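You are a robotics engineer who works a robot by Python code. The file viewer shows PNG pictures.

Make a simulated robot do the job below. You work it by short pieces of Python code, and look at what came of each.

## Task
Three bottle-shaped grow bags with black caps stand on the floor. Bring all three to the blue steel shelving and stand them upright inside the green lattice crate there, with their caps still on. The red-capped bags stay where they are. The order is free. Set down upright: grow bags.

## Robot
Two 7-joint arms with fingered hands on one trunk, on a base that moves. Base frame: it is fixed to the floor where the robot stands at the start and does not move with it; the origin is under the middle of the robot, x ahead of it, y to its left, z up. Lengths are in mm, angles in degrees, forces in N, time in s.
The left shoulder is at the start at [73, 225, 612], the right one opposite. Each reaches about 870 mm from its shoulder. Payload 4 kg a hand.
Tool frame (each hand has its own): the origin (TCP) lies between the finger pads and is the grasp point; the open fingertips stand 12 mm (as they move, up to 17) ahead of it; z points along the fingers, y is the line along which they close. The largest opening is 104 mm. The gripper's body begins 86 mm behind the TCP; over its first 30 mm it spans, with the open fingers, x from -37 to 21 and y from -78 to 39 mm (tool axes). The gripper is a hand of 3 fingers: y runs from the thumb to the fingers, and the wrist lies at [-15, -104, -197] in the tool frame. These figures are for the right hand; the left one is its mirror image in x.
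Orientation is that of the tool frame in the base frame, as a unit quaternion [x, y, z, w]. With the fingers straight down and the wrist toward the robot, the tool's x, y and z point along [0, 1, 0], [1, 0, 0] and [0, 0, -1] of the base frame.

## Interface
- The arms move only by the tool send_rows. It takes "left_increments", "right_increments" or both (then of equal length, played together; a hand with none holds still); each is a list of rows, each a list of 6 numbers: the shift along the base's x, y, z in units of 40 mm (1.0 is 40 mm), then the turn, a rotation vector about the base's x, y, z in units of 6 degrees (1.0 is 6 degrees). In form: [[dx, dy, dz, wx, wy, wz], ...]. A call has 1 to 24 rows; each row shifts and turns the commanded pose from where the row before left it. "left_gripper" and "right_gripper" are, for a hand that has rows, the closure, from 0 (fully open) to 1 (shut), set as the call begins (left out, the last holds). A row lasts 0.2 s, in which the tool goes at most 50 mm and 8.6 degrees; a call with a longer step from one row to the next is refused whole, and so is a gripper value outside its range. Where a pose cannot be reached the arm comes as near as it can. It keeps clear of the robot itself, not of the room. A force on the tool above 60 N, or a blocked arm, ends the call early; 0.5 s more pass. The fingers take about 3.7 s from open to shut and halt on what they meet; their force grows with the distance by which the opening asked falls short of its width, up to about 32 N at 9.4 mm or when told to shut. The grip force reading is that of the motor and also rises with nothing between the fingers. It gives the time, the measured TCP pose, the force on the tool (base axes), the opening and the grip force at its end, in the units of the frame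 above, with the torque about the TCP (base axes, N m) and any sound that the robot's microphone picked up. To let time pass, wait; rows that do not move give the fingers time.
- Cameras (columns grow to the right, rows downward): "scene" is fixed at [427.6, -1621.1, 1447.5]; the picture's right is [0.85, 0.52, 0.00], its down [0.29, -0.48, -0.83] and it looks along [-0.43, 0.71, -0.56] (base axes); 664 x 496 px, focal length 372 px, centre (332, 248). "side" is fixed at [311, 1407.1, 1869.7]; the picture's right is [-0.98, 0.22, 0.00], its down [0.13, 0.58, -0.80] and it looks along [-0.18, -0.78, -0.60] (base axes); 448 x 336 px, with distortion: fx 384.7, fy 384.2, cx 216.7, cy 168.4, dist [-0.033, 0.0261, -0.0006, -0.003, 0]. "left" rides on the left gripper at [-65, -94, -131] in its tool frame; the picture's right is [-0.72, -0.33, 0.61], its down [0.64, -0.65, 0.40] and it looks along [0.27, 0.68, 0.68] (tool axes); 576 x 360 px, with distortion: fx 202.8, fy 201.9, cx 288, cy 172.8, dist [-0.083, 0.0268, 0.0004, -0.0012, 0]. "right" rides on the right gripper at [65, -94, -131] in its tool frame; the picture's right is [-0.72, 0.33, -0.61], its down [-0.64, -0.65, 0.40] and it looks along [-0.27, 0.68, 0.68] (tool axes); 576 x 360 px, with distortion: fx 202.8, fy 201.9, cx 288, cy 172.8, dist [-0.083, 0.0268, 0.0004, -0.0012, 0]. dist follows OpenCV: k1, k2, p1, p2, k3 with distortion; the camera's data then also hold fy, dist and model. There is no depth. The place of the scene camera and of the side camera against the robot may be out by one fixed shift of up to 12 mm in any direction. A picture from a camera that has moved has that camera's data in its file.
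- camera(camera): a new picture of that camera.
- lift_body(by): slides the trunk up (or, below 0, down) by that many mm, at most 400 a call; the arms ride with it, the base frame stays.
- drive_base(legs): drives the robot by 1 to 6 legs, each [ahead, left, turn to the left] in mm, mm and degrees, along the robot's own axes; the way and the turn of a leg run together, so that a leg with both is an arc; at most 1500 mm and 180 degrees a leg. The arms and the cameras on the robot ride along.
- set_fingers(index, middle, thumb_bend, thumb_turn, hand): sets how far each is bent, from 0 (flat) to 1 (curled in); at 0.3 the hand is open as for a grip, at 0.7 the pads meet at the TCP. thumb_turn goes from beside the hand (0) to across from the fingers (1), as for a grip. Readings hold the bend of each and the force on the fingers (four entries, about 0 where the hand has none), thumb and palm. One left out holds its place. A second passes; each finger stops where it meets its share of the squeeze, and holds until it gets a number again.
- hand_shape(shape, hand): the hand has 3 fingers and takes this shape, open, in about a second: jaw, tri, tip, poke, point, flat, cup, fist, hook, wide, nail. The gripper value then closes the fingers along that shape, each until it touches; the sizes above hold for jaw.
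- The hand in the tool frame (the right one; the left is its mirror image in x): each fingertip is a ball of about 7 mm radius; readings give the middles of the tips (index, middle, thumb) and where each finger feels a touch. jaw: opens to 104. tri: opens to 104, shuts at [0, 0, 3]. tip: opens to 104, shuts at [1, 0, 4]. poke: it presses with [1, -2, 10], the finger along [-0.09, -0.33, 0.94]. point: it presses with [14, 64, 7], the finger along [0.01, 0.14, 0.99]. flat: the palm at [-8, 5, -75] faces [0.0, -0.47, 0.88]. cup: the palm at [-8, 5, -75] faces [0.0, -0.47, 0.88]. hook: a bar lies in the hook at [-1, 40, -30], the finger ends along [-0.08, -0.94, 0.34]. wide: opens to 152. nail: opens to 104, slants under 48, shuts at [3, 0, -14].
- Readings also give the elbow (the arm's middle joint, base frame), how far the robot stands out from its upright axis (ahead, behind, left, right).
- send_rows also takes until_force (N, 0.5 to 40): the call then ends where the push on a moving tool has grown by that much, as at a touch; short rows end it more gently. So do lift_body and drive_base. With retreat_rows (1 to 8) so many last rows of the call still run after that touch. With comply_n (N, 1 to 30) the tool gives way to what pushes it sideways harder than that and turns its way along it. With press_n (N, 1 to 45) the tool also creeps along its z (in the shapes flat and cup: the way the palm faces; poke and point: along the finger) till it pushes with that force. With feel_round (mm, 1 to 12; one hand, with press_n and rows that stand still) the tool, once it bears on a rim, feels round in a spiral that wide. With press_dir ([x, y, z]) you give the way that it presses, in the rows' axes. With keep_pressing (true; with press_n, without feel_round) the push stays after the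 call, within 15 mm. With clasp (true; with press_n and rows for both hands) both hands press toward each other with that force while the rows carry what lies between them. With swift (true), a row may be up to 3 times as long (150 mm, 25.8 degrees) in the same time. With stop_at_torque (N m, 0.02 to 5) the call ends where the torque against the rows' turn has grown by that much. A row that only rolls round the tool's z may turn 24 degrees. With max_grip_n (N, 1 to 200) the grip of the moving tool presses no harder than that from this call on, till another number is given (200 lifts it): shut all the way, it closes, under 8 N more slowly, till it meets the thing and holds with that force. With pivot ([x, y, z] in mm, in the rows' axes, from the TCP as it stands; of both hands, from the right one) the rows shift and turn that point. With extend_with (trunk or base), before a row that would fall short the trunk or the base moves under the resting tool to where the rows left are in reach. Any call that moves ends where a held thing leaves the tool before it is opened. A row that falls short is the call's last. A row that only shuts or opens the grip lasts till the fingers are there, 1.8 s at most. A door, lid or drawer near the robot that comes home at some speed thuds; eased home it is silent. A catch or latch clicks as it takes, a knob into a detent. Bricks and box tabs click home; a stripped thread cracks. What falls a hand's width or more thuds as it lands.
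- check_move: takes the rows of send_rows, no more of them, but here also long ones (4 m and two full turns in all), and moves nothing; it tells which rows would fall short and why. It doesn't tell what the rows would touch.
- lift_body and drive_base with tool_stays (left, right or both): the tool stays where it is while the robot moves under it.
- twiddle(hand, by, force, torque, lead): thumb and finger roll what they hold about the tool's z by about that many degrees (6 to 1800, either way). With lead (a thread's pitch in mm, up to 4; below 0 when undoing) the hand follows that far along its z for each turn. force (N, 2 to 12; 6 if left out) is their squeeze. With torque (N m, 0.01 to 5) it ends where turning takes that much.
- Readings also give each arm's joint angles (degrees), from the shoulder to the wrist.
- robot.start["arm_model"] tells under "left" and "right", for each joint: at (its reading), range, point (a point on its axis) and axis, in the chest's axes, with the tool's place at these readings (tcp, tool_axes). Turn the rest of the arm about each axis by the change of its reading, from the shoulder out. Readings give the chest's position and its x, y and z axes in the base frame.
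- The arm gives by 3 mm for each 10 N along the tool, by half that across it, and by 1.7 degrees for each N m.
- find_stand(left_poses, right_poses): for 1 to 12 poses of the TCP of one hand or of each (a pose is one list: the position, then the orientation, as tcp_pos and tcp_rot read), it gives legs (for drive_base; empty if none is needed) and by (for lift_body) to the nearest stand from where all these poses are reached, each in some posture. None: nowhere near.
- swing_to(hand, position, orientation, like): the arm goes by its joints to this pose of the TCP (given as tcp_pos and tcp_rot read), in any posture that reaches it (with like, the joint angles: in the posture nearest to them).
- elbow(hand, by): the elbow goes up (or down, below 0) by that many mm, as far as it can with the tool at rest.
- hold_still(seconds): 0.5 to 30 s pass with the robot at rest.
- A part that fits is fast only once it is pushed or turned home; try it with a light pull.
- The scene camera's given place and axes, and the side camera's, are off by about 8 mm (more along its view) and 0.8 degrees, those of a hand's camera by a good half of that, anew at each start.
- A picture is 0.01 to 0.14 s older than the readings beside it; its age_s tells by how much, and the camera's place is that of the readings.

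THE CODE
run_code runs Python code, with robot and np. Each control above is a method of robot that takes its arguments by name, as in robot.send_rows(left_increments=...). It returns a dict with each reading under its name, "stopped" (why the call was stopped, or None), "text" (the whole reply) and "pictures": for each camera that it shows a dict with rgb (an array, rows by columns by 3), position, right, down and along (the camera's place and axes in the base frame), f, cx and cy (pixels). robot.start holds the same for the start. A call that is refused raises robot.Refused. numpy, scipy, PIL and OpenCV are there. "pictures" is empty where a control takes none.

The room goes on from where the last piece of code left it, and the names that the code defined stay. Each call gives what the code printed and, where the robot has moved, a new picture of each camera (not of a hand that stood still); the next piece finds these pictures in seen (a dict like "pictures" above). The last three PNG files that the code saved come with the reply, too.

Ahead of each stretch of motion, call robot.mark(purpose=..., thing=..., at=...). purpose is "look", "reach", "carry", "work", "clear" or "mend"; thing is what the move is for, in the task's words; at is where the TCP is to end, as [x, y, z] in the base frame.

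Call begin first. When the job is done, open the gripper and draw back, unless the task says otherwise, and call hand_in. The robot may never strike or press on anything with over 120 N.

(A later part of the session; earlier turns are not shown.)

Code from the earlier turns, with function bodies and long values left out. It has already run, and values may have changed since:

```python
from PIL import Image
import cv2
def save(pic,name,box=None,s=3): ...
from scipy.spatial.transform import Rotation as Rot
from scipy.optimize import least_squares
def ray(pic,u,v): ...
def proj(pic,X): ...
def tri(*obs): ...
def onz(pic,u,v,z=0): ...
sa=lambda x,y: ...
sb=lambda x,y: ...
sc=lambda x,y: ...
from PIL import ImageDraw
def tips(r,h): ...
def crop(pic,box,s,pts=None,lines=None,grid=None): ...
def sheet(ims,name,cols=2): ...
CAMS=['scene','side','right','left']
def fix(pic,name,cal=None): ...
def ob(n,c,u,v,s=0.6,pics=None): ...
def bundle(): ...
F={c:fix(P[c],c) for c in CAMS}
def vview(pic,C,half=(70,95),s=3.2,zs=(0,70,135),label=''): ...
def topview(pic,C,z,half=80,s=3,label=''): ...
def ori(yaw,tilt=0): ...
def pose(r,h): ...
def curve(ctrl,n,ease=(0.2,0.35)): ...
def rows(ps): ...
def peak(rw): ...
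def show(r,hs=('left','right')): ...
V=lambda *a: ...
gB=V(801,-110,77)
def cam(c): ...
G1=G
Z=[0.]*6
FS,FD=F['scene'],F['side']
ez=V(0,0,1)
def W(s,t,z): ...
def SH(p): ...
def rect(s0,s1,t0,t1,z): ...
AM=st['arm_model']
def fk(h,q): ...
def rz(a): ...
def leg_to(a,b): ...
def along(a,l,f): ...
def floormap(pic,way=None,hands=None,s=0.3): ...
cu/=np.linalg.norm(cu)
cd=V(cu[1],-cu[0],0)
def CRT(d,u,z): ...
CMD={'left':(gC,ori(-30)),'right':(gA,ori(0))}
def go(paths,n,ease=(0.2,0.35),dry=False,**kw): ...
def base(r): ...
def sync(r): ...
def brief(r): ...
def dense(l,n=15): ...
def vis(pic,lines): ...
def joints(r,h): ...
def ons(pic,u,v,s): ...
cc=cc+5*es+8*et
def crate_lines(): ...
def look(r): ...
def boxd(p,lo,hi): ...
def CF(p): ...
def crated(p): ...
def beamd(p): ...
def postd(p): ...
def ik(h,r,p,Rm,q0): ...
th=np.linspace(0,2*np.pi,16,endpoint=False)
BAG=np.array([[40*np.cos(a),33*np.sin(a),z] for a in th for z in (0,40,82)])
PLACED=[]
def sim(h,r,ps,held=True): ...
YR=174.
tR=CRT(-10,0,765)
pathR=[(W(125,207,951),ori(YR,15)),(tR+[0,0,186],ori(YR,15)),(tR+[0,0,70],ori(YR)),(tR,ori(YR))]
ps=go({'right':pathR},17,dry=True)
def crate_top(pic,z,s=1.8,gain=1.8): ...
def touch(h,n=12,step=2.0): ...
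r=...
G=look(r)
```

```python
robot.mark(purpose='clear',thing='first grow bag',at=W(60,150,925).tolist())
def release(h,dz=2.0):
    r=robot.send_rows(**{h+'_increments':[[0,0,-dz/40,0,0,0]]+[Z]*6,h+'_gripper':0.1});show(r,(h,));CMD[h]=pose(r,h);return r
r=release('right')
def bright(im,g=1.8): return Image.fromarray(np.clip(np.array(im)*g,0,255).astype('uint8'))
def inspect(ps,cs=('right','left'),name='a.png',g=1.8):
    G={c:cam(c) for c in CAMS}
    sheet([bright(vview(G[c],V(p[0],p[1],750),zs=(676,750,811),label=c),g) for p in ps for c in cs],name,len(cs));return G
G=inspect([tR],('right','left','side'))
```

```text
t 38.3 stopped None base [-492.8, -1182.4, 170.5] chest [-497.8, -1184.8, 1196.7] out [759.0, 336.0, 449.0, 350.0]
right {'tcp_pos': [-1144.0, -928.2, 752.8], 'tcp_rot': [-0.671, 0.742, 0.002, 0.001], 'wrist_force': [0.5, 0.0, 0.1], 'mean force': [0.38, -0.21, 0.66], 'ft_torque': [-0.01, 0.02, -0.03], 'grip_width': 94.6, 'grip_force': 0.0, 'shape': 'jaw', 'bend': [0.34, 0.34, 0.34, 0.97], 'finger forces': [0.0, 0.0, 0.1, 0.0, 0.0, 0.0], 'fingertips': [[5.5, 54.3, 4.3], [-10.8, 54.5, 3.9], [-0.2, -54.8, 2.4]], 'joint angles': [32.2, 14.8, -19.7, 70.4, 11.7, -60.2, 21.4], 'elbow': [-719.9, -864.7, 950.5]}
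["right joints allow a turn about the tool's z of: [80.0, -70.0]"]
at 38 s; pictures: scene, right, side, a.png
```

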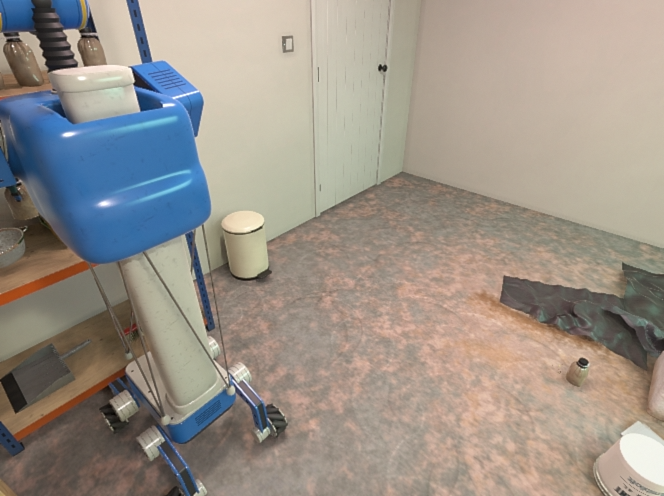

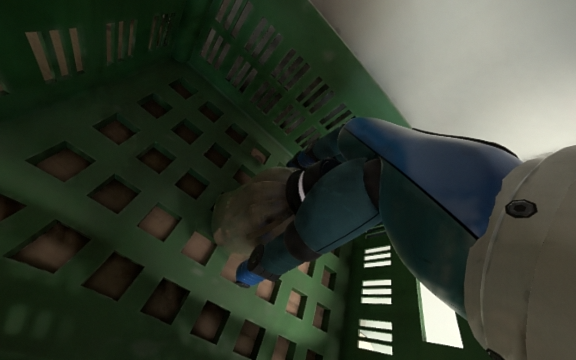

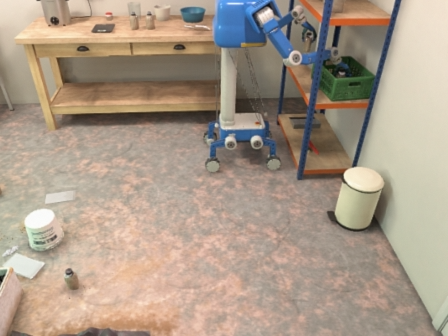

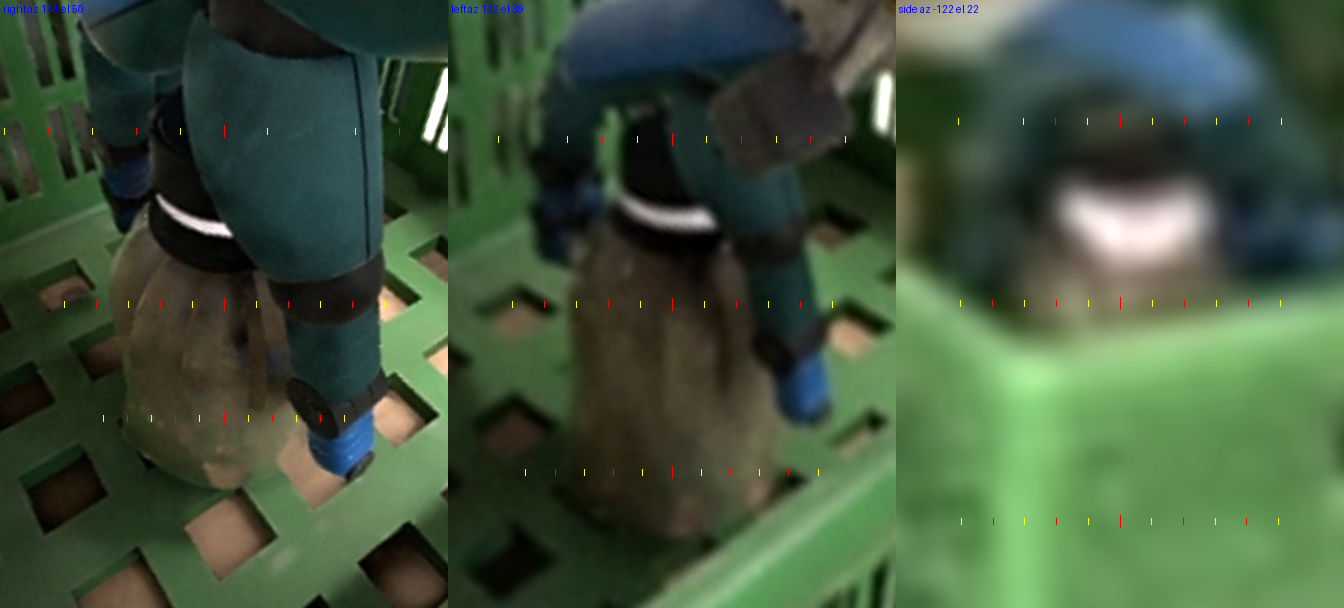

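```python
p0=CMD['right'][0]
psR=curve([CMD['right'],(p0+[0,0,70],ori(YR)),(V(p0[0],p0[1],892),ori(YR)),(W(45,185,892),ori(YR))],14,(0.25,0.3))
YL=148.
tL=CRT(-12,108,765)
psL=curve([CMD['left'],(W(105,460,951),ori(152,15)),(tL+[0,0,188],ori(YL,15)),(tL+[0,0,80],ori(YL)),(tL,ori(YL))],17)
PLACED=[];sim('right',r,psR,False)
PLACED=[tR];sim('left',r,psL)
psR2=psR+[psR[-1]]*10;psL2=[psL[0]]*7+psL
def blob(p,Rm,m): return p+Rm.apply([[65*m,-94,-131],[-15*m,-104,-197],[0,0,-90],[0,60,0],[0,-60,0],[0,0,60]])
print([int(np.linalg.norm(blob(*a,1)[:,None]-blob(*b,-1)[None],axis=2).min()) for a,b in zip(psR2,psL2)])
print(peak(rows(psR2)),peak(rows(psL2)),robot.check_move(left_increments=rows(psL2),right_increments=rows(psR2))['text'])
```

```text
[259.2 226.1 752.8] bag-crate 999 hand-crate 42 cam 34 | arm-beam 191 arm-post 58 elbow-post 72 arm-crate 69 | other bags 999 q6 -60
[259.2 226.1 762.4] bag-crate 999 hand-crate 44 cam 43 | arm-beam 181 arm-post 57 elbow-post 70 arm-crate 78 | other bags 999 q6 -62
[259.2 226.1 779.1] bag-crate 999 hand-crate 51 cam 58 | arm-beam 165 arm-post 55 elbow-post 67 arm-crate 92 | other bags 999 q6 -64
[259.2 226.1 802.7] bag-crate 999 hand-crate 51 cam 80 | arm-beam 141 arm-post 52 elbow-post 63 arm-crate 113 | other bags 999 q6 -68
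[259.2 226.1 833.4] bag-crate 999 hand-crate 53 cam 110 | arm-beam 110 arm-post 48 elbow-post 56 arm-crate 137 | other bags 999 q6 -72
[257.3 225.7 863.6] bag-crate 999 hand-crate 54 cam 139 | arm-beam 80 arm-post 44 elbow-post 49 arm-crate 160 | other bags 999 q6 -77
[231.3 220.7 877.9] bag-crate 999 hand-crate 40 cam 151 | arm-beam 66 arm-post 44 elbow-post 60 arm-crate 174 | other bags 999 q6 -82
[201.8 215.1 884. ] bag-crate 999 hand-crate 38 cam 157 | arm-beam 60 arm-post 46 elbow-post 76 arm-crate 186 | other bags 999 q6 -85
[171.9 209.3 887.5] bag-crate 999 hand-crate 44 cam 165 | arm-beam 56 arm-post 50 elbow-post 96 arm-crate 199 | other bags 999 q6 -88
[141.9 203.6 889.7] bag-crate 999 hand-crate 63 cam 175 | arm-beam 54 arm-post 57 elbow-post 117 arm-crate 213 | other bags 999 q6 -91
[111.8 197.8 891. ] bag-crate 999 hand-crate 63 cam 189 | arm-beam 53 arm-post 65 elbow-post 139 arm-crate 229 | other bags 999 q6 -92
[ 86.  192.9 891.6] bag-crate 999 hand-crate 49 cam 204 | arm-beam 53 arm-post 74 elbow-post 160 arm-crate 243 | other bags 999 q6 -94
[ 66.2 189.1 891.9] bag-crate 999 hand-crate 46 cam 216 | arm-beam 56 arm-post 80 elbow-post 176 arm-crate 255 | other bags 999 q6 -95
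[ 52.6 186.5 892. ] bag-crate 999 hand-crate 46 cam 224 | arm-beam 61 arm-post 85 elbow-post 188 arm-crate 263 | other bags 999 q6 -95
[ 45. 185. 892.] bag-crate 999 hand-crate 46 cam 230 | arm-beam 64 arm-post 88 elbow-post 195 arm-crate 267 | other bags 999 q6 -95
[ 65.  502.  931.5] bag-crate 64 hand-crate 97 cam 250 | arm-beam 17 arm-post 180 elbow-post 150 arm-crate 302 | other bags 228 q6 -97
[ 69.9 496.9 933.8] bag-crate 56 hand-crate 99 cam 249 | arm-beam 18 arm-post 181 elbow-post 151 arm-crate 301 | other bags 221 q6 -95
[ 79.1 487.5 937.4] bag-crate 44 hand-crate 102 cam 245 | arm-beam 19 arm-post 182 elbow-post 151 arm-crate 297 | other bags 209 q6 -93
[ 93.8 472.9 942.1] bag-crate 34 hand-crate 107 cam 238 | arm-beam 21 arm-post 183 elbow-post 151 arm-crate 289 | other bags 188 q6 -89
[114.8 452.5 946.8] bag-crate 29 hand-crate 110 cam 228 | arm-beam 22 arm-post 182 elbow-post 149 arm-crate 276 | other bags 160 q6 -85
[138.  430.6 950. ] bag-crate 28 hand-crate 95 cam 217 | arm-beam 24 arm-post 180 elbow-post 147 arm-crate 261 | other bags 146 q6 -81
[162.4 408.1 951.7] bag-crate 28 hand-crate 89 cam 209 | arm-beam 25 arm-post 181 elbow-post 148 arm-crate 246 | other bags 118 q6 -79
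[187.3 385.5 951.7] bag-crate 29 hand-crate 89 cam 203 | arm-beam 26 arm-post 186 elbow-post 153 arm-crate 232 | other bags 87 q6 -76
[211.9 363.3 947.4] bag-crate 30 hand-crate 85 cam 195 | arm-beam 28 arm-post 195 elbow-post 162 arm-crate 218 | other bags 59 q6 -74
[233.7 343.5 934. ] bag-crate 36 hand-crate 74 cam 184 | arm-beam 37 arm-post 209 elbow-post 176 arm-crate 204 | other bags 42 q6 -71
[244.8 333.4 908.8] bag-crate 41 hand-crate 55 cam 166 | arm-beam 53 arm-post 221 elbow-post 188 arm-crate 188 | other bags 26 q6 -69
[245.5 332.8 879.3] bag-crate 37 hand-crate 32 cam 143 | arm-beam 74 arm-post 228 elbow-post 195 arm-crate 171 | other bags 28 q6 -68
[245.5 332.8 849.7] bag-crate 36 hand-crate 17 cam 118 | arm-beam 99 arm-post 235 elbow-post 202 arm-crate 152 | other bags 30 q6 -66
[245.5 332.8 823.6] bag-crate 36 hand-crate 17 cam 95 | arm-beam 122 arm-post 241 elbow-post 208 arm-crate 133 | other bags 31 q6 -64
[245.5 332.8 801.9] bag-crate 36 hand-crate 16 cam 74 | arm-beam 143 arm-post 246 elbow-post 213 arm-crate 116 | other bags 32 q6 -61
[245.5 332.8 784.8] bag-crate 36 hand-crate 16 cam 58 | arm-beam 157 arm-post 250 elbow-post 217 arm-crate 101 | other bags 32 q6 -59
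[245.5 332.8 772.5] bag-crate 36 hand-crate 16 cam 46 | arm-beam 162 arm-post 253 elbow-post 220 arm-crate 89 | other bags 32 q6 -57
[245.5 332.8 765. ] bag-crate 36 hand-crate 16 cam 38 | arm-beam 164 arm-post 255 elbow-post 222 arm-crate 82 | other bags 32 q6 -55
[210, 208, 205, 204, 207, 214, 220, 228, 228, 212, 195, 179, 167, 162, 163, 165, 164, 154, 151, 150, 138, 130, 125, 124, 123]
(np.float64(30.7), np.float64(0.1)) (np.float64(33.6), np.float64(3.8)) every row is in reach
left fingertips at the last pose, as now bent (base frame): [[-1172.0, -1014.0, 762.0], [-1181.0, -1028.0, 762.0], [-1119.0, -1054.0, 763.0]]
right fingertips at the last pose, as now bent (base frame): [[-979.0, -923.0, 888.0], [-977.0, -906.0, 888.0], [-870.0, -929.0, 889.0]]
at 38 s; pictures: scene, side
```

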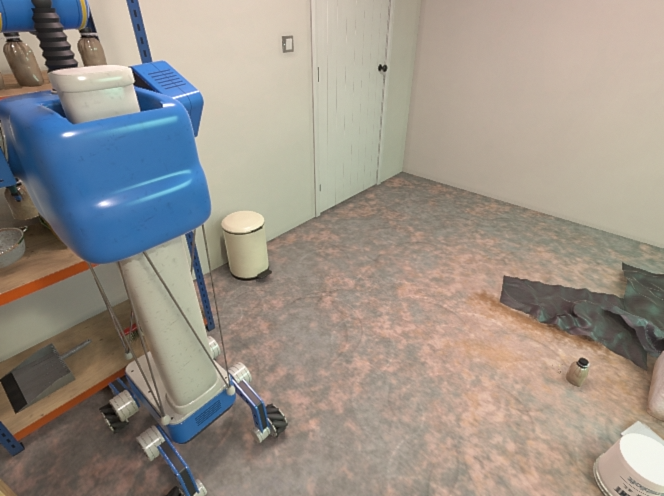

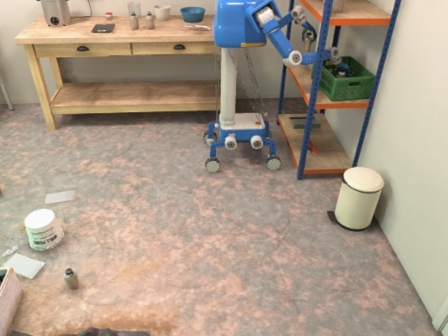

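```python
psR=curve([CMD['right'],(p0+[0,0,70],ori(YR)),(V(p0[0],p0[1],892),ori(YR)),(W(40,170,892),ori(YR))],14,(0.25,0.3))
YL=152.
tL=CRT(-10,105,765)
psL=curve([CMD['left'],(W(105,460,951),ori(153,15)),(tL+[0,0,188],ori(YL,15)),(tL+[0,0,80],ori(YL)),(tL,ori(YL))],17)
psR2=psR+[psR[-1]]*10;psL2=[psL[0]]*7+psL
assert 'every row is in reach' in robot.check_move(left_increments=rows(psL2),right_increments=rows(psR2))['text']
robot.mark(purpose='carry',thing='second grow bag into the green crate',at=CRT(-10,105,756).tolist())
r=robot.send_rows(left_increments=rows(psL2),right_increments=rows(psR2));show(r);sync(r)
if r['stopped'] is None and r['left_wrist_force'][2]<0:
    r=touch('left')
G=inspect([tR,tL],('right','left','side'))
```

```text
t 44.2 stopped None base [-492.8, -1182.4, 170.5] chest [-496.3, -1182.5, 1197.1] out [741.0, 336.0, 297.0, 435.0]
left {'tcp_pos': [-1149.6, -1033.5, 765.6], 'tcp_rot': [-0.514, 0.858, 0.002, -0.002], 'wrist_force': [-0.4, 0.3, -2.9], 'ft_torque': [0.03, 0.0, -0.04], 'grip_width': 49.0, 'grip_force': 18.6, 'shape': 'jaw', 'bend': [0.51, 0.51, 0.53, 1.0], 'finger forces': [11.1, 5.2, 0.1, 0.0, 16.4, 0.0], 'fingertips': [[-5.9, 32.5, 3.7], [11.1, 31.7, 4.3], [-1.0, -34.0, 2.3]], 'touch': [[-5.1, 27.1, 3.9], [10.5, 26.8, 3.6], [0.6, -29.0, 3.2]], 'joint angles': [47.1, 7.7, -42.7, 59.1, 19.7, -55.4, 30.2], 'elbow': [-851.4, -1338.4, 993.9]}
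right {'tcp_pos': [-918.0, -908.8, 890.1], 'tcp_rot': [-0.667, 0.745, -0.004, 0.001], 'wrist_force': [-0.2, 0.2, -1.1], 'ft_torque': [0.01, 0.0, -0.04], 'grip_width': 94.6, 'grip_force': 0.1, 'shape': 'jaw', 'bend': [0.34, 0.34, 0.34, 0.97], 'finger forces': [0.0, 0.0, 0.0, 0.1, 0.0, 0.0], 'fingertips': [[5.5, 54.3, 4.3], [-10.8, 54.5, 3.9], [-0.2, -54.8, 2.4]], 'joint angles': [5.1, 27.0, -11.3, 133.8, 17.0, -94.9, 25.2], 'elbow': [-561.2, -804.8, 915.0]}
["left joints allow a turn about the tool's z of: [50.0, -60.0]", "right joints allow a turn about the tool's z of: [60.0, -240.0]"]
t 46.2 stopped stopped in row 7 (left hand): the force on the tool changed by as much as was asked; the commanded pose now lies on the row's line, as far along as the tool got base [-492.8, -1182.4, 170.5] chest [-496.1, -1182.5, 1197.1] out [741.0, 337.0, 297.0, 435.0]
left {'tcp_pos': [-1148.9, -1033.3, 757.5], 'tcp_rot': [-0.514, 0.858, 0.002, -0.002], 'wrist_force': [-0.5, 0.1, -2.6], 'ft_torque': [-0.01, 0.03, -0.02], 'grip_width': 49.0, 'grip_force': 17.8, 'shape': 'jaw', 'bend': [0.5, 0.5, 0.55, 1.0], 'finger forces': [11.2, 5.6, 0.0, 0.0, 17.2, 0.0], 'fingertips': [[-5.9, 32.5, 3.7], [11.3, 32.6, 4.2], [0.9, -33.9, 3.0]], 'touch': [[-6.1, 27.5, 4.1], [11.2, 27.9, 4.1], [-0.5, -29.2, 3.7]], 'joint angles': [46.9, 7.2, -42.8, 57.7, 19.4, -54.1, 30.0], 'elbow': [-849.6, -1338.4, 993.7]}
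["left joints allow a turn about the tool's z of: [50.0, -60.0]", "stopped in row 7 (left hand): the force on the tool changed by as much as was asked; the commanded pose now lies on the row's line, as far along as the tool got"]
at 46 s; pictures: scene, right, left, side, a.png
```

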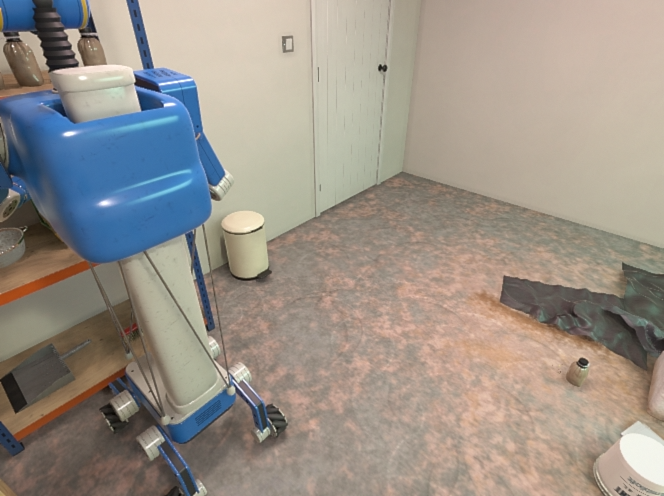

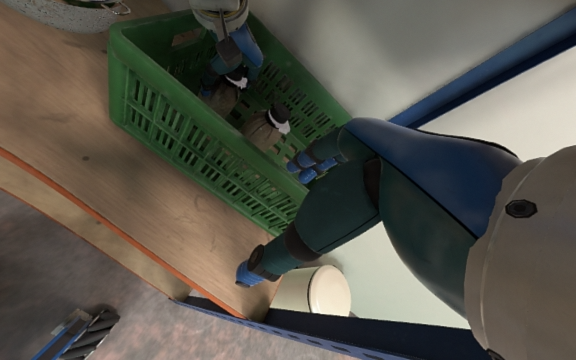

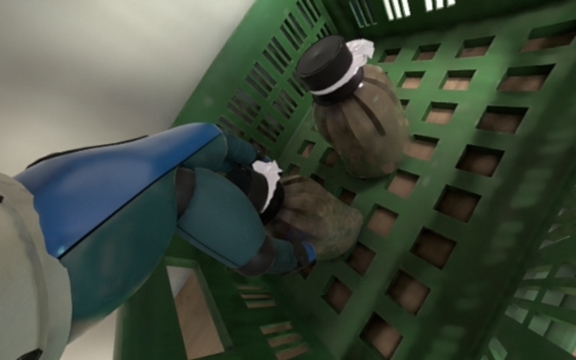

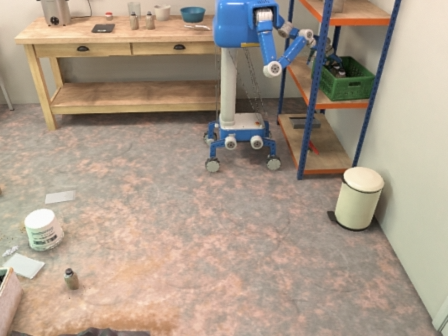

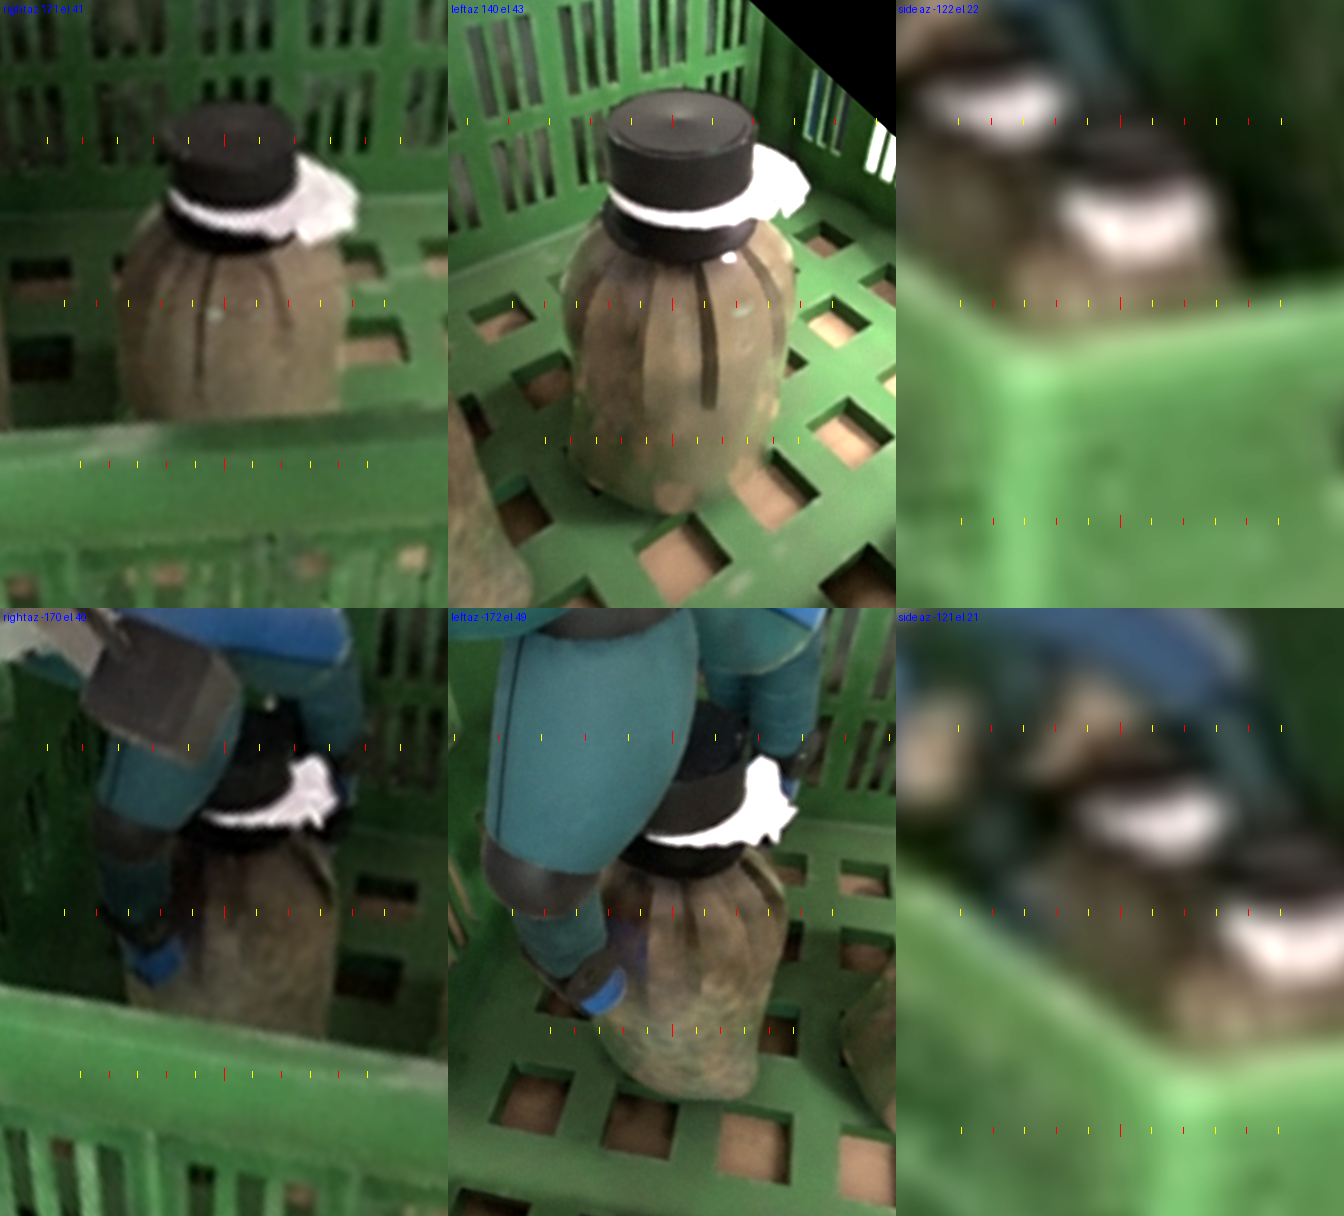

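```python
robot.mark(purpose='clear',thing='second grow bag',at=W(76,470,892).tolist())
r=release('left')
if r['stopped'] is None and max(r['left_finger forces'])<0.5:
    p0=CMD['left'][0]
    r=go({'left':[(p0+[0,0,70],ori(YL)),(V(p0[0],p0[1],895),ori(YL)),(W(76,470,892),ori(YL))]},13,(0.25,0.3))
G=inspect([tR,tL],('right','left','side'))
def stand_for(p,rel,hd): return np.r_[np.array(p[:2])-rz(hd)@rel,hd]
b=base(r)
pick=stand_for(gB,(570,80),27)
way=[b,np.r_[W(-800,110,0)[:2],135],pick]
def sweep(way,pts):
    out=[]
    for a,b in zip(way,way[1:]):
        l=leg_to(a,b);Q=np.array([[np.r_[q[:2]+rz(q[2])@c,900] for c in pts] for q in [along(a,l,f) for f in np.linspace(0,1,40)]])
        print(np.round(l),'post',np.array([postd(Q[:,i]).min() for i in range(len(pts))]),'max t',SH(Q)[...,1].max(0))
body=[(545,-215),(470,-235),(360,-280),(130,-440),(580,80),(230,440),(-320,265),(-320,-265),(320,265),(320,-265)]
sweep(way,body)
sheet([floormap(G[c],way,[(545,-215),(580,80)]) for c in ('scene','side')],'b.png')
```

```text
t 47.6 stopped None base [-492.8, -1182.4, 170.5] chest [-495.8, -1182.6, 1197.1] out [750.0, 337.0, 297.0, 435.0]
left {'tcp_pos': [-1149.4, -1033.2, 754.8], 'tcp_rot': [-0.514, 0.858, 0.002, -0.002], 'wrist_force': [-0.5, -0.3, 0.5], 'mean force': [-0.02, -0.17, 0.45], 'ft_torque': [0.02, 0.0, 0.02], 'grip_width': 93.3, 'grip_force': 0.0, 'shape': 'jaw', 'bend': [0.34, 0.34, 0.33, 0.98], 'finger forces': [0.0, 0.0, 0.0, 0.0, 0.0, 0.0], 'fingertips': [[-5.7, 53.6, 3.9], [11.1, 53.7, 3.7], [0.2, -54.4, 2.7]], 'joint angles': [47.0, 7.0, -42.8, 57.0, 19.4, -53.6, 29.9], 'elbow': [-848.8, -1336.7, 991.6]}
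["left joints allow a turn about the tool's z of: [50.0, -60.0]"]
{'left_increments': (np.float64(33.4), np.float64(0.1))} every row is in reach
t 51.2 stopped None base [-492.8, -1182.4, 170.5] chest [-496.3, -1183.6, 1196.2] out [578.0, 336.0, 461.0, 434.0]
left {'tcp_pos': [-1003.7, -1198.6, 894.4], 'tcp_rot': [-0.515, 0.857, -0.003, 0.0], 'wrist_force': [0.1, -0.2, 0.3], 'ft_torque': [0.04, -0.02, 0.02], 'grip_width': 93.3, 'grip_force': 0.1, 'shape': 'jaw', 'bend': [0.34, 0.34, 0.33, 0.98], 'finger forces': [0.1, 0.0, 0.0, 0.0, 0.0, 0.0], 'fingertips': [[-5.7, 53.6, 3.9], [11.1, 53.7, 3.7], [0.2, -54.4, 2.7]], 'joint angles': [25.0, 35.1, -32.3, 124.2, 26.9, -87.3, 34.9], 'elbow': [-784.8, -1526.5, 965.9]}
right {'tcp_pos': [-917.2, -908.9, 890.3], 'tcp_rot': [-0.667, 0.745, -0.002, 0.001], 'wrist_force': [1.0, 0.9, -0.1], 'ft_torque': [-0.01, 0.01, -0.06], 'grip_width': 94.6, 'grip_force': 0.1, 'shape': 'jaw', 'bend': [0.34, 0.34, 0.34, 0.97], 'finger forces': [0.0, 0.0, 0.1, 0.1, 0.1, 0.1], 'fingertips': [[5.5, 54.3, 4.3], [-10.8, 54.5, 3.9], [-0.2, -54.8, 2.4]], 'joint angles': [5.2, 27.0, -11.2, 133.8, 17.0, -94.9, 25.1], 'elbow': [-562.1, -806.4, 912.1]}
["left joints allow a turn about the tool's z of: [220.0, -40.0]"]
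[-286. -370.  -36.] post [ -6.1  10.2  72.2 285.9  45.6 187.1 764.1 732.2 240.8 112.6] max t [157.3 137.2  91.9 -68.6 452.4 811.6 635.4 105.4 636.8 106.8]
[ 706. -371. -108.] post [ 601.6  644.6  732.1  990.4  311.6  249.3  517.2 1003.6  346.2  739.2] max t [-381.5 -354.2 -327.  -222.2 -161.7  334.6  511.6   84.2  139.9 -291.6]
at 51 s; pictures: scene, left, side, a.png, b.png
```

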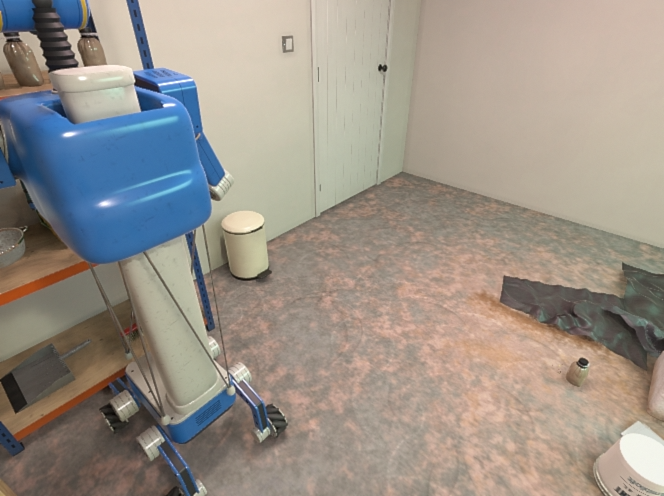

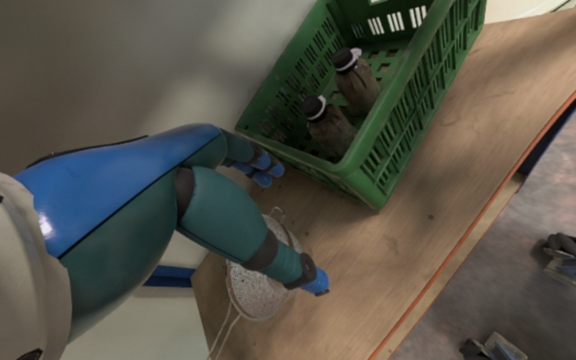

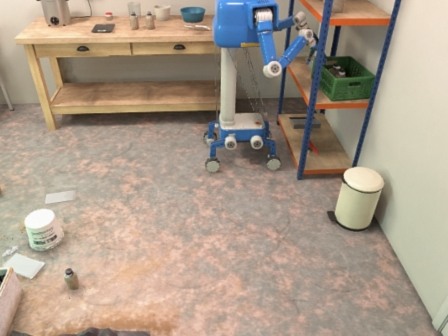

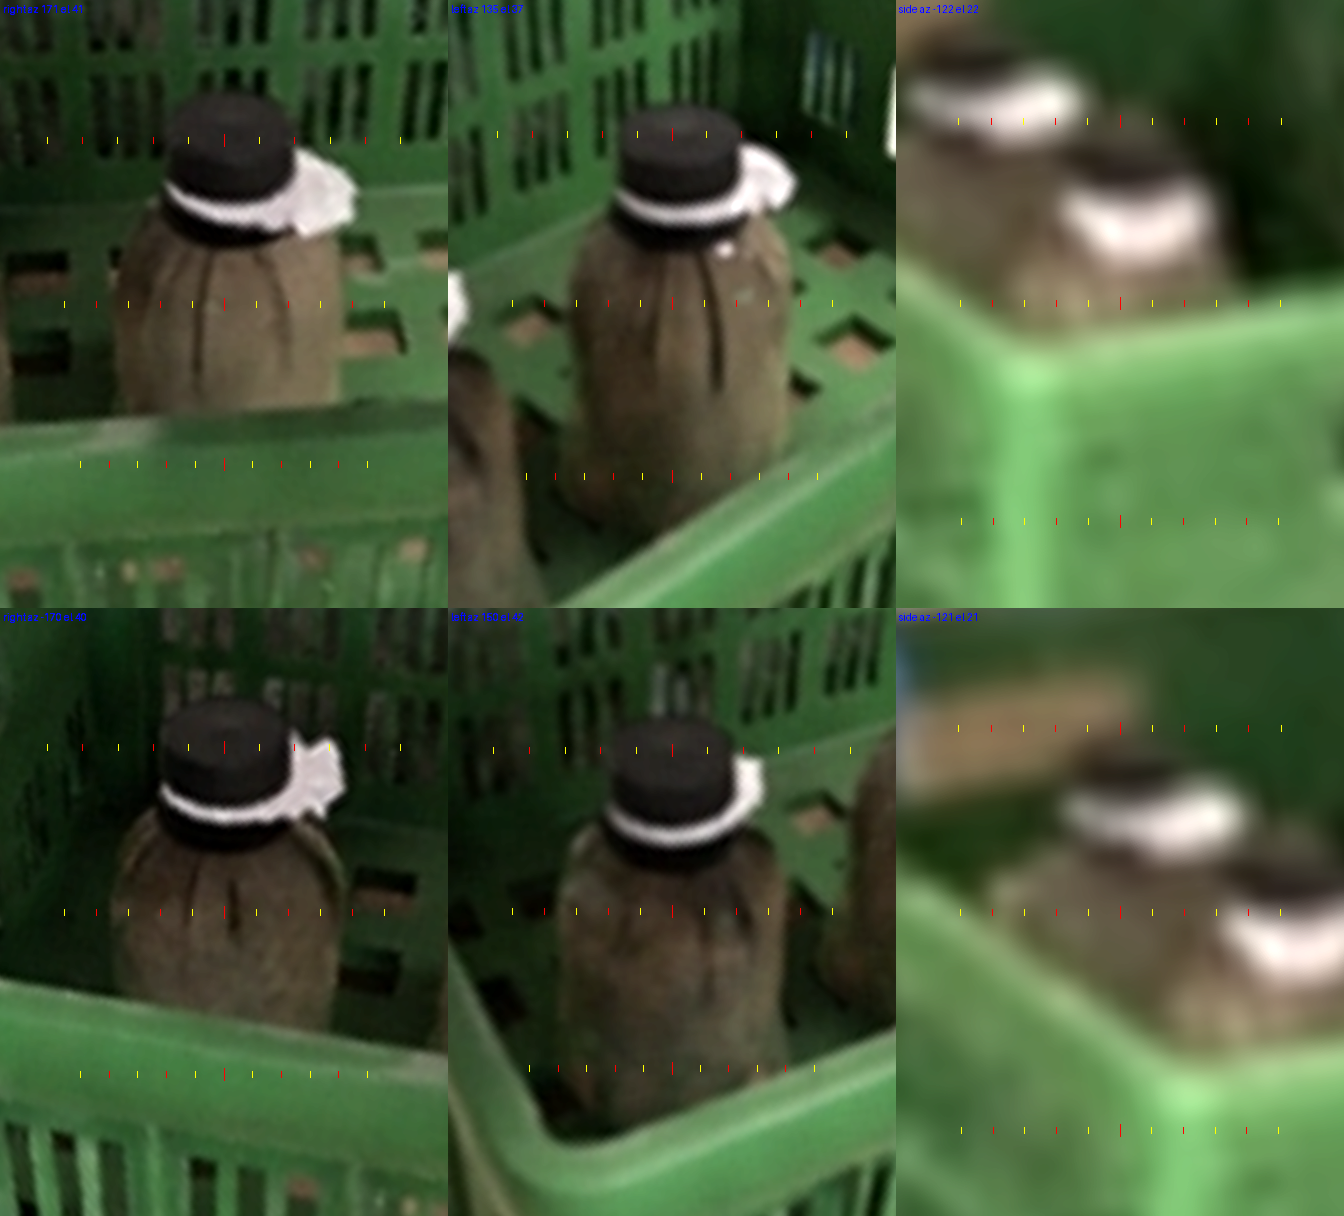

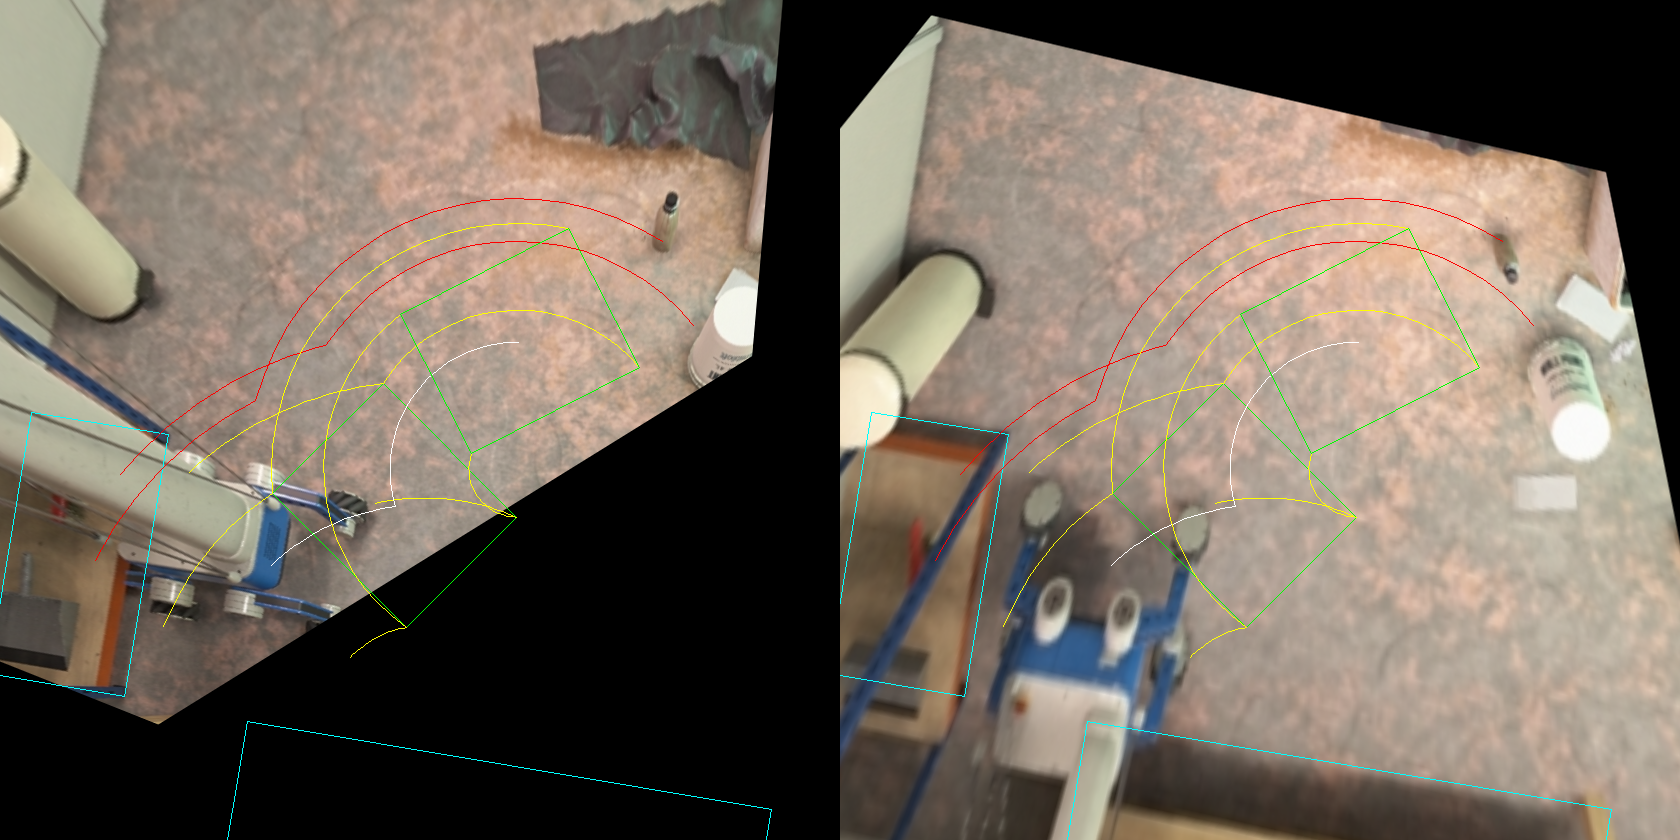

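```python
pick=stand_for(gB,(570,80),23)
for s_,t_,h_ in [(-760,290,170.5),(-850,260,170.5),(-880,280,160)]:
    way=[b,np.r_[W(s_,t_,0)[:2],h_],pick];print(s_,t_,h_);sweep(way,body)
way=[b,np.r_[W(-850,260,0)[:2],170.5],pick]
sheet([floormap(G[c],way,[(545,-215),(580,80)]) for c in ('scene','side')],'b.png')
print('tub top',tri((FD,142/3.5,765/3.5),(FS,1628/2.5,1145/2.5)))
print('B',tri((G1['right'],320,44.5),(F['right'],150+617/7,60+200/7),(F['left'],340+140/3.5,65/3.5)))
sheet([vview(p,gB,zs=(0,77,135)) for p in (G1['right'],G['scene'],G['side'])],'a.png',3)
```

```text
-760 290 170.5
[-338.  -81.   -0.] post [ 83.8  82.   72.9 285.9 362.3 187.1 764.1 732.2 240.8 112.6] max t [157.3 137.2  91.9 -68.6 452.4 811.6 635.4 105.4 636.8 106.8]
[ 931. -727. -148.] post [193.3 270.9 385.  634.8  64.4  82.  405.1 929.  163.9 423.1] max t [  75.    55.    10.  -150.   370.   730.   556.1   32.   555.    25. ]
-850 260 170.5
[-428. -111.   -0.] post [ 80.9  80.6  72.9 285.9 357.5 187.1 764.1 732.2 240.8 112.6] max t [157.3 137.2  91.9 -68.6 452.4 811.6 635.4 105.4 636.8 106.8]
[ 926. -600. -148.] post [285.2 361.7 477.1 729.3 151.3 153.8 445.2 946.7 242.7 514.3] max t [  45.    25.   -20.  -180.   340.   700.   531.    28.9  525.    -5. ]
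-880 280 160
[-449. -132.  -11.] post [ 54.   67.2  72.9 285.9 300.3 187.1 764.1 732.2 240.8 112.6] max t [157.3 137.2  91.9 -68.6 452.4 811.6 635.4 105.4 636.8 106.8]
[ 969. -458. -137.] post [372.2 449.8 567.8 838.1 221.5 188.5 451.2 943.1 290.  602.6] max t [ -30.7  -36.7  -60.9 -176.3  253.   670.7  598.9  106.6  482.2  -38.9]
tub top (array([ 988.7, -516.8,  190.4]), [3.2, 3.2])
B (array([ 800.3, -110.3,  135.4]), [0.5, 0.5, 0.4])
at 51 s; pictures: b.png, a.png
```

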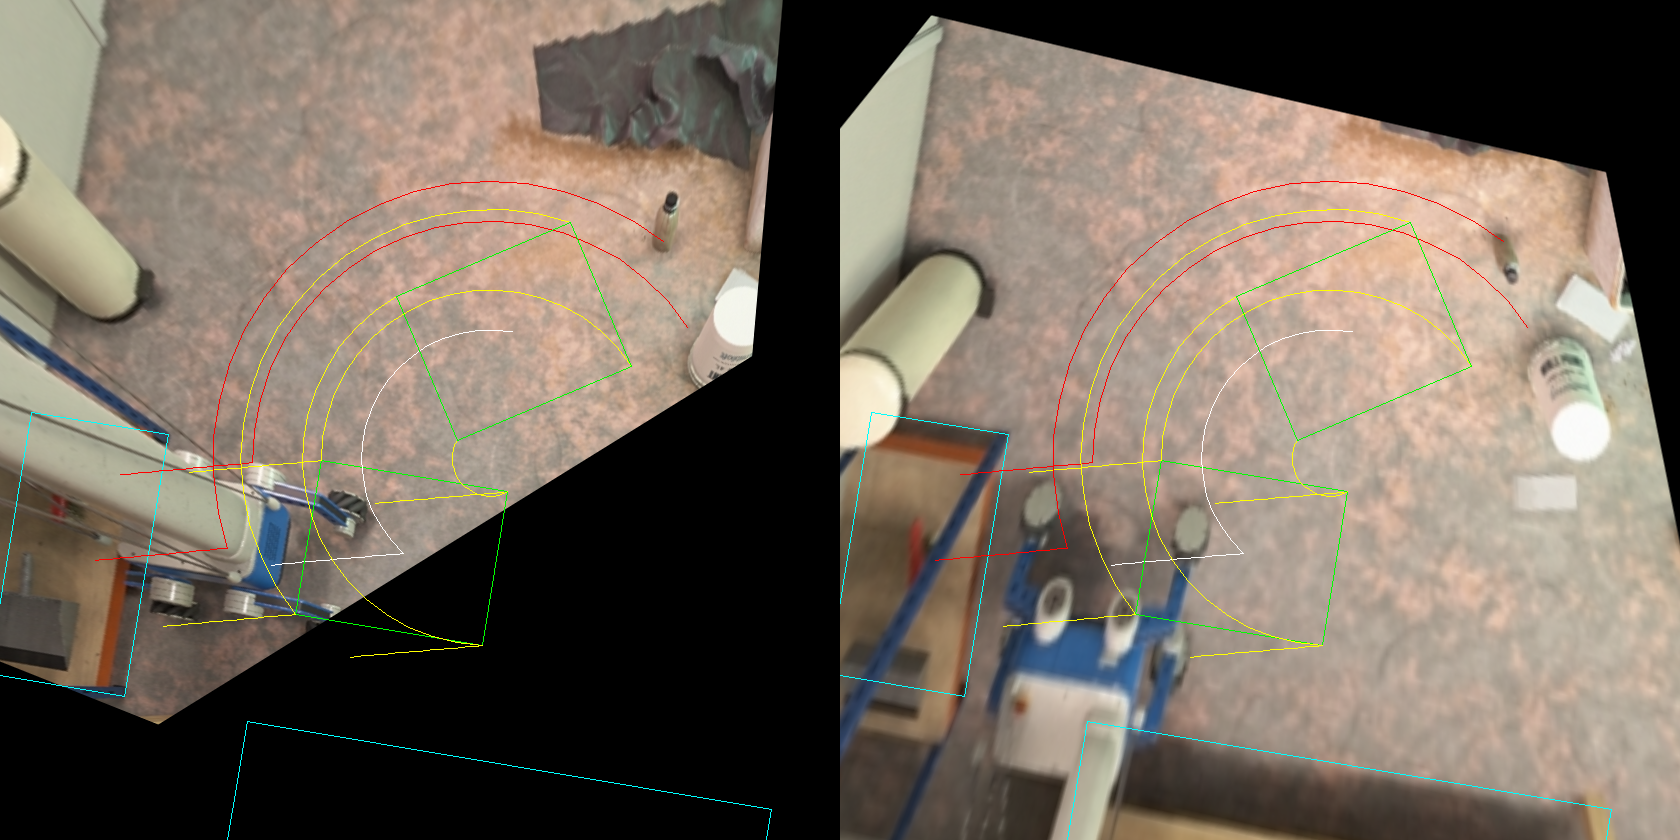

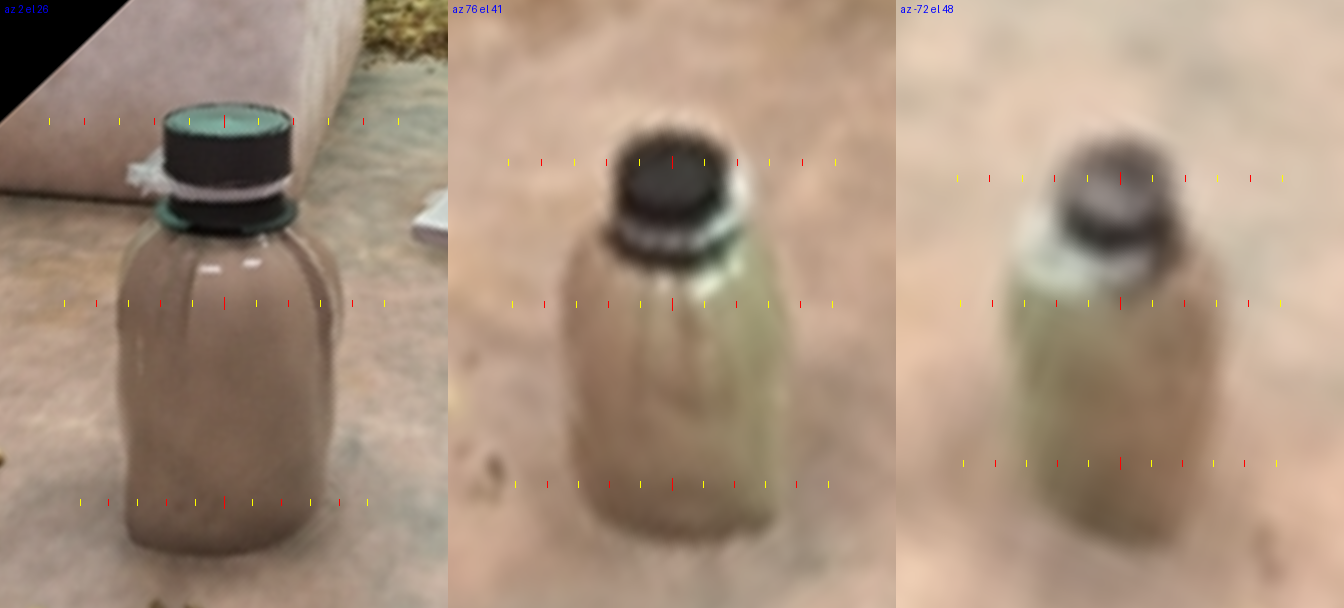

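```python
gB=V(801,-111,77)
robot.mark(purpose='reach',thing='third black-capped grow bag',at=gB.tolist())
pick=stand_for(gB,(540,95),22)
w1=np.r_[W(-860,260,0)[:2],170.5]
r=robot.drive_base(legs=[leg_to(b,w1),leg_to(w1,pick)]);brief(r);print(r['text'][-60:],pick)
if r['stopped'] is None and np.linalg.norm(base(r)[:2]-pick[:2])<80:
    for by in (-400,-150):
        r=robot.lift_body(by=by);brief(r)
        assert r['stopped'] is None
show(r);sync(r)
G={c:cam(c) for c in CAMS}
sheet([vview(G[c],gB,zs=(0,77,135),label=c) for c in CAMS],'a.png',4)
```

```text
60.1 None [365.8, -412.4, 17.5] [ 368.7 -413.3   17.4] [([815.0, -170.2, 893.4], 93.3, [0.1, 0.0, 0.0, 0.1, 0.0, 0.1]), ([868.4, -468.0, 889.4], 94.6, [0.1, 0.0, 0.1, 0.1, 0.0, 0.0])]
84, 0.9544, 0.002], [0.0034, -0.0011, 1.0]]
cut short: leg 2 [ 335.9 -401.4   22. ]
65.4 None [365.5, -412.3, 17.5] [ 367.2 -411.4   17.4] [([813.2, -168.8, 495.5], 93.3, [0.1, 0.0, 0.1, 0.0, 0.1, 0.0]), ([868.3, -466.1, 490.9], 94.6, [0.0, 0.1, 0.1, 0.0, 0.0, 0.0])]
67.9 None [365.5, -412.3, 17.5] [ 365.3 -411.7   17.4] [([813.8, -167.0, 343.7], 93.3, [0.0, 0.1, 0.0, 0.1, 0.0, 0.0]), ([866.0, -465.8, 340.1], 94.6, [0.0, 0.0, 0.0, 0.0, 0.0, 0.1])]
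t 67.9 stopped None base [365.5, -412.3, 17.5] chest [365.3, -411.7, 646.2] out [578.0, 347.0, 461.0, 434.0]
left {'tcp_pos': [813.8, -167.0, 343.7], 'tcp_rot': [0.715, 0.7, -0.001, -0.002], 'wrist_force': [-0.1, 0.4, 0.2], 'ft_torque': [0.0, 0.02, 0.01], 'grip_width': 93.3, 'grip_force': 0.0, 'shape': 'jaw', 'bend': [0.34, 0.34, 0.33, 0.98], 'finger forces': [0.0, 0.1, 0.0, 0.1, 0.0, 0.0], 'fingertips': [[-5.7, 53.6, 3.9], [11.1, 53.7, 3.7], [0.2, -54.4, 2.7]], 'joint angles': [25.1, 35.2, -32.3, 124.0, 26.9, -87.2, 34.9], 'elbow': [472.6, 26.9, 418.9]}
right {'tcp_pos': [866.0, -465.8, 340.1], 'tcp_rot': [0.57, 0.822, 0.0, -0.002], 'wrist_force': [-1.0, -0.4, 0.0], 'ft_torque': [-0.03, -0.04, 0.0], 'grip_width': 94.6, 'grip_force': 0.1, 'shape': 'jaw', 'bend': [0.34, 0.34, 0.34, 0.97], 'finger forces': [0.0, 0.0, 0.0, 0.0, 0.0, 0.1], 'fingertips': [[5.5, 54.3, 4.3], [-10.8, 54.5, 3.9], [-0.2, -54.8, 2.4]], 'joint angles': [5.3, 27.0, -11.2, 133.6, 17.1, -95.0, 25.1], 'elbow': [598.2, -718.4, 363.0]}
[]
at 68 s; pictures: scene, right, left, side, a.png
```

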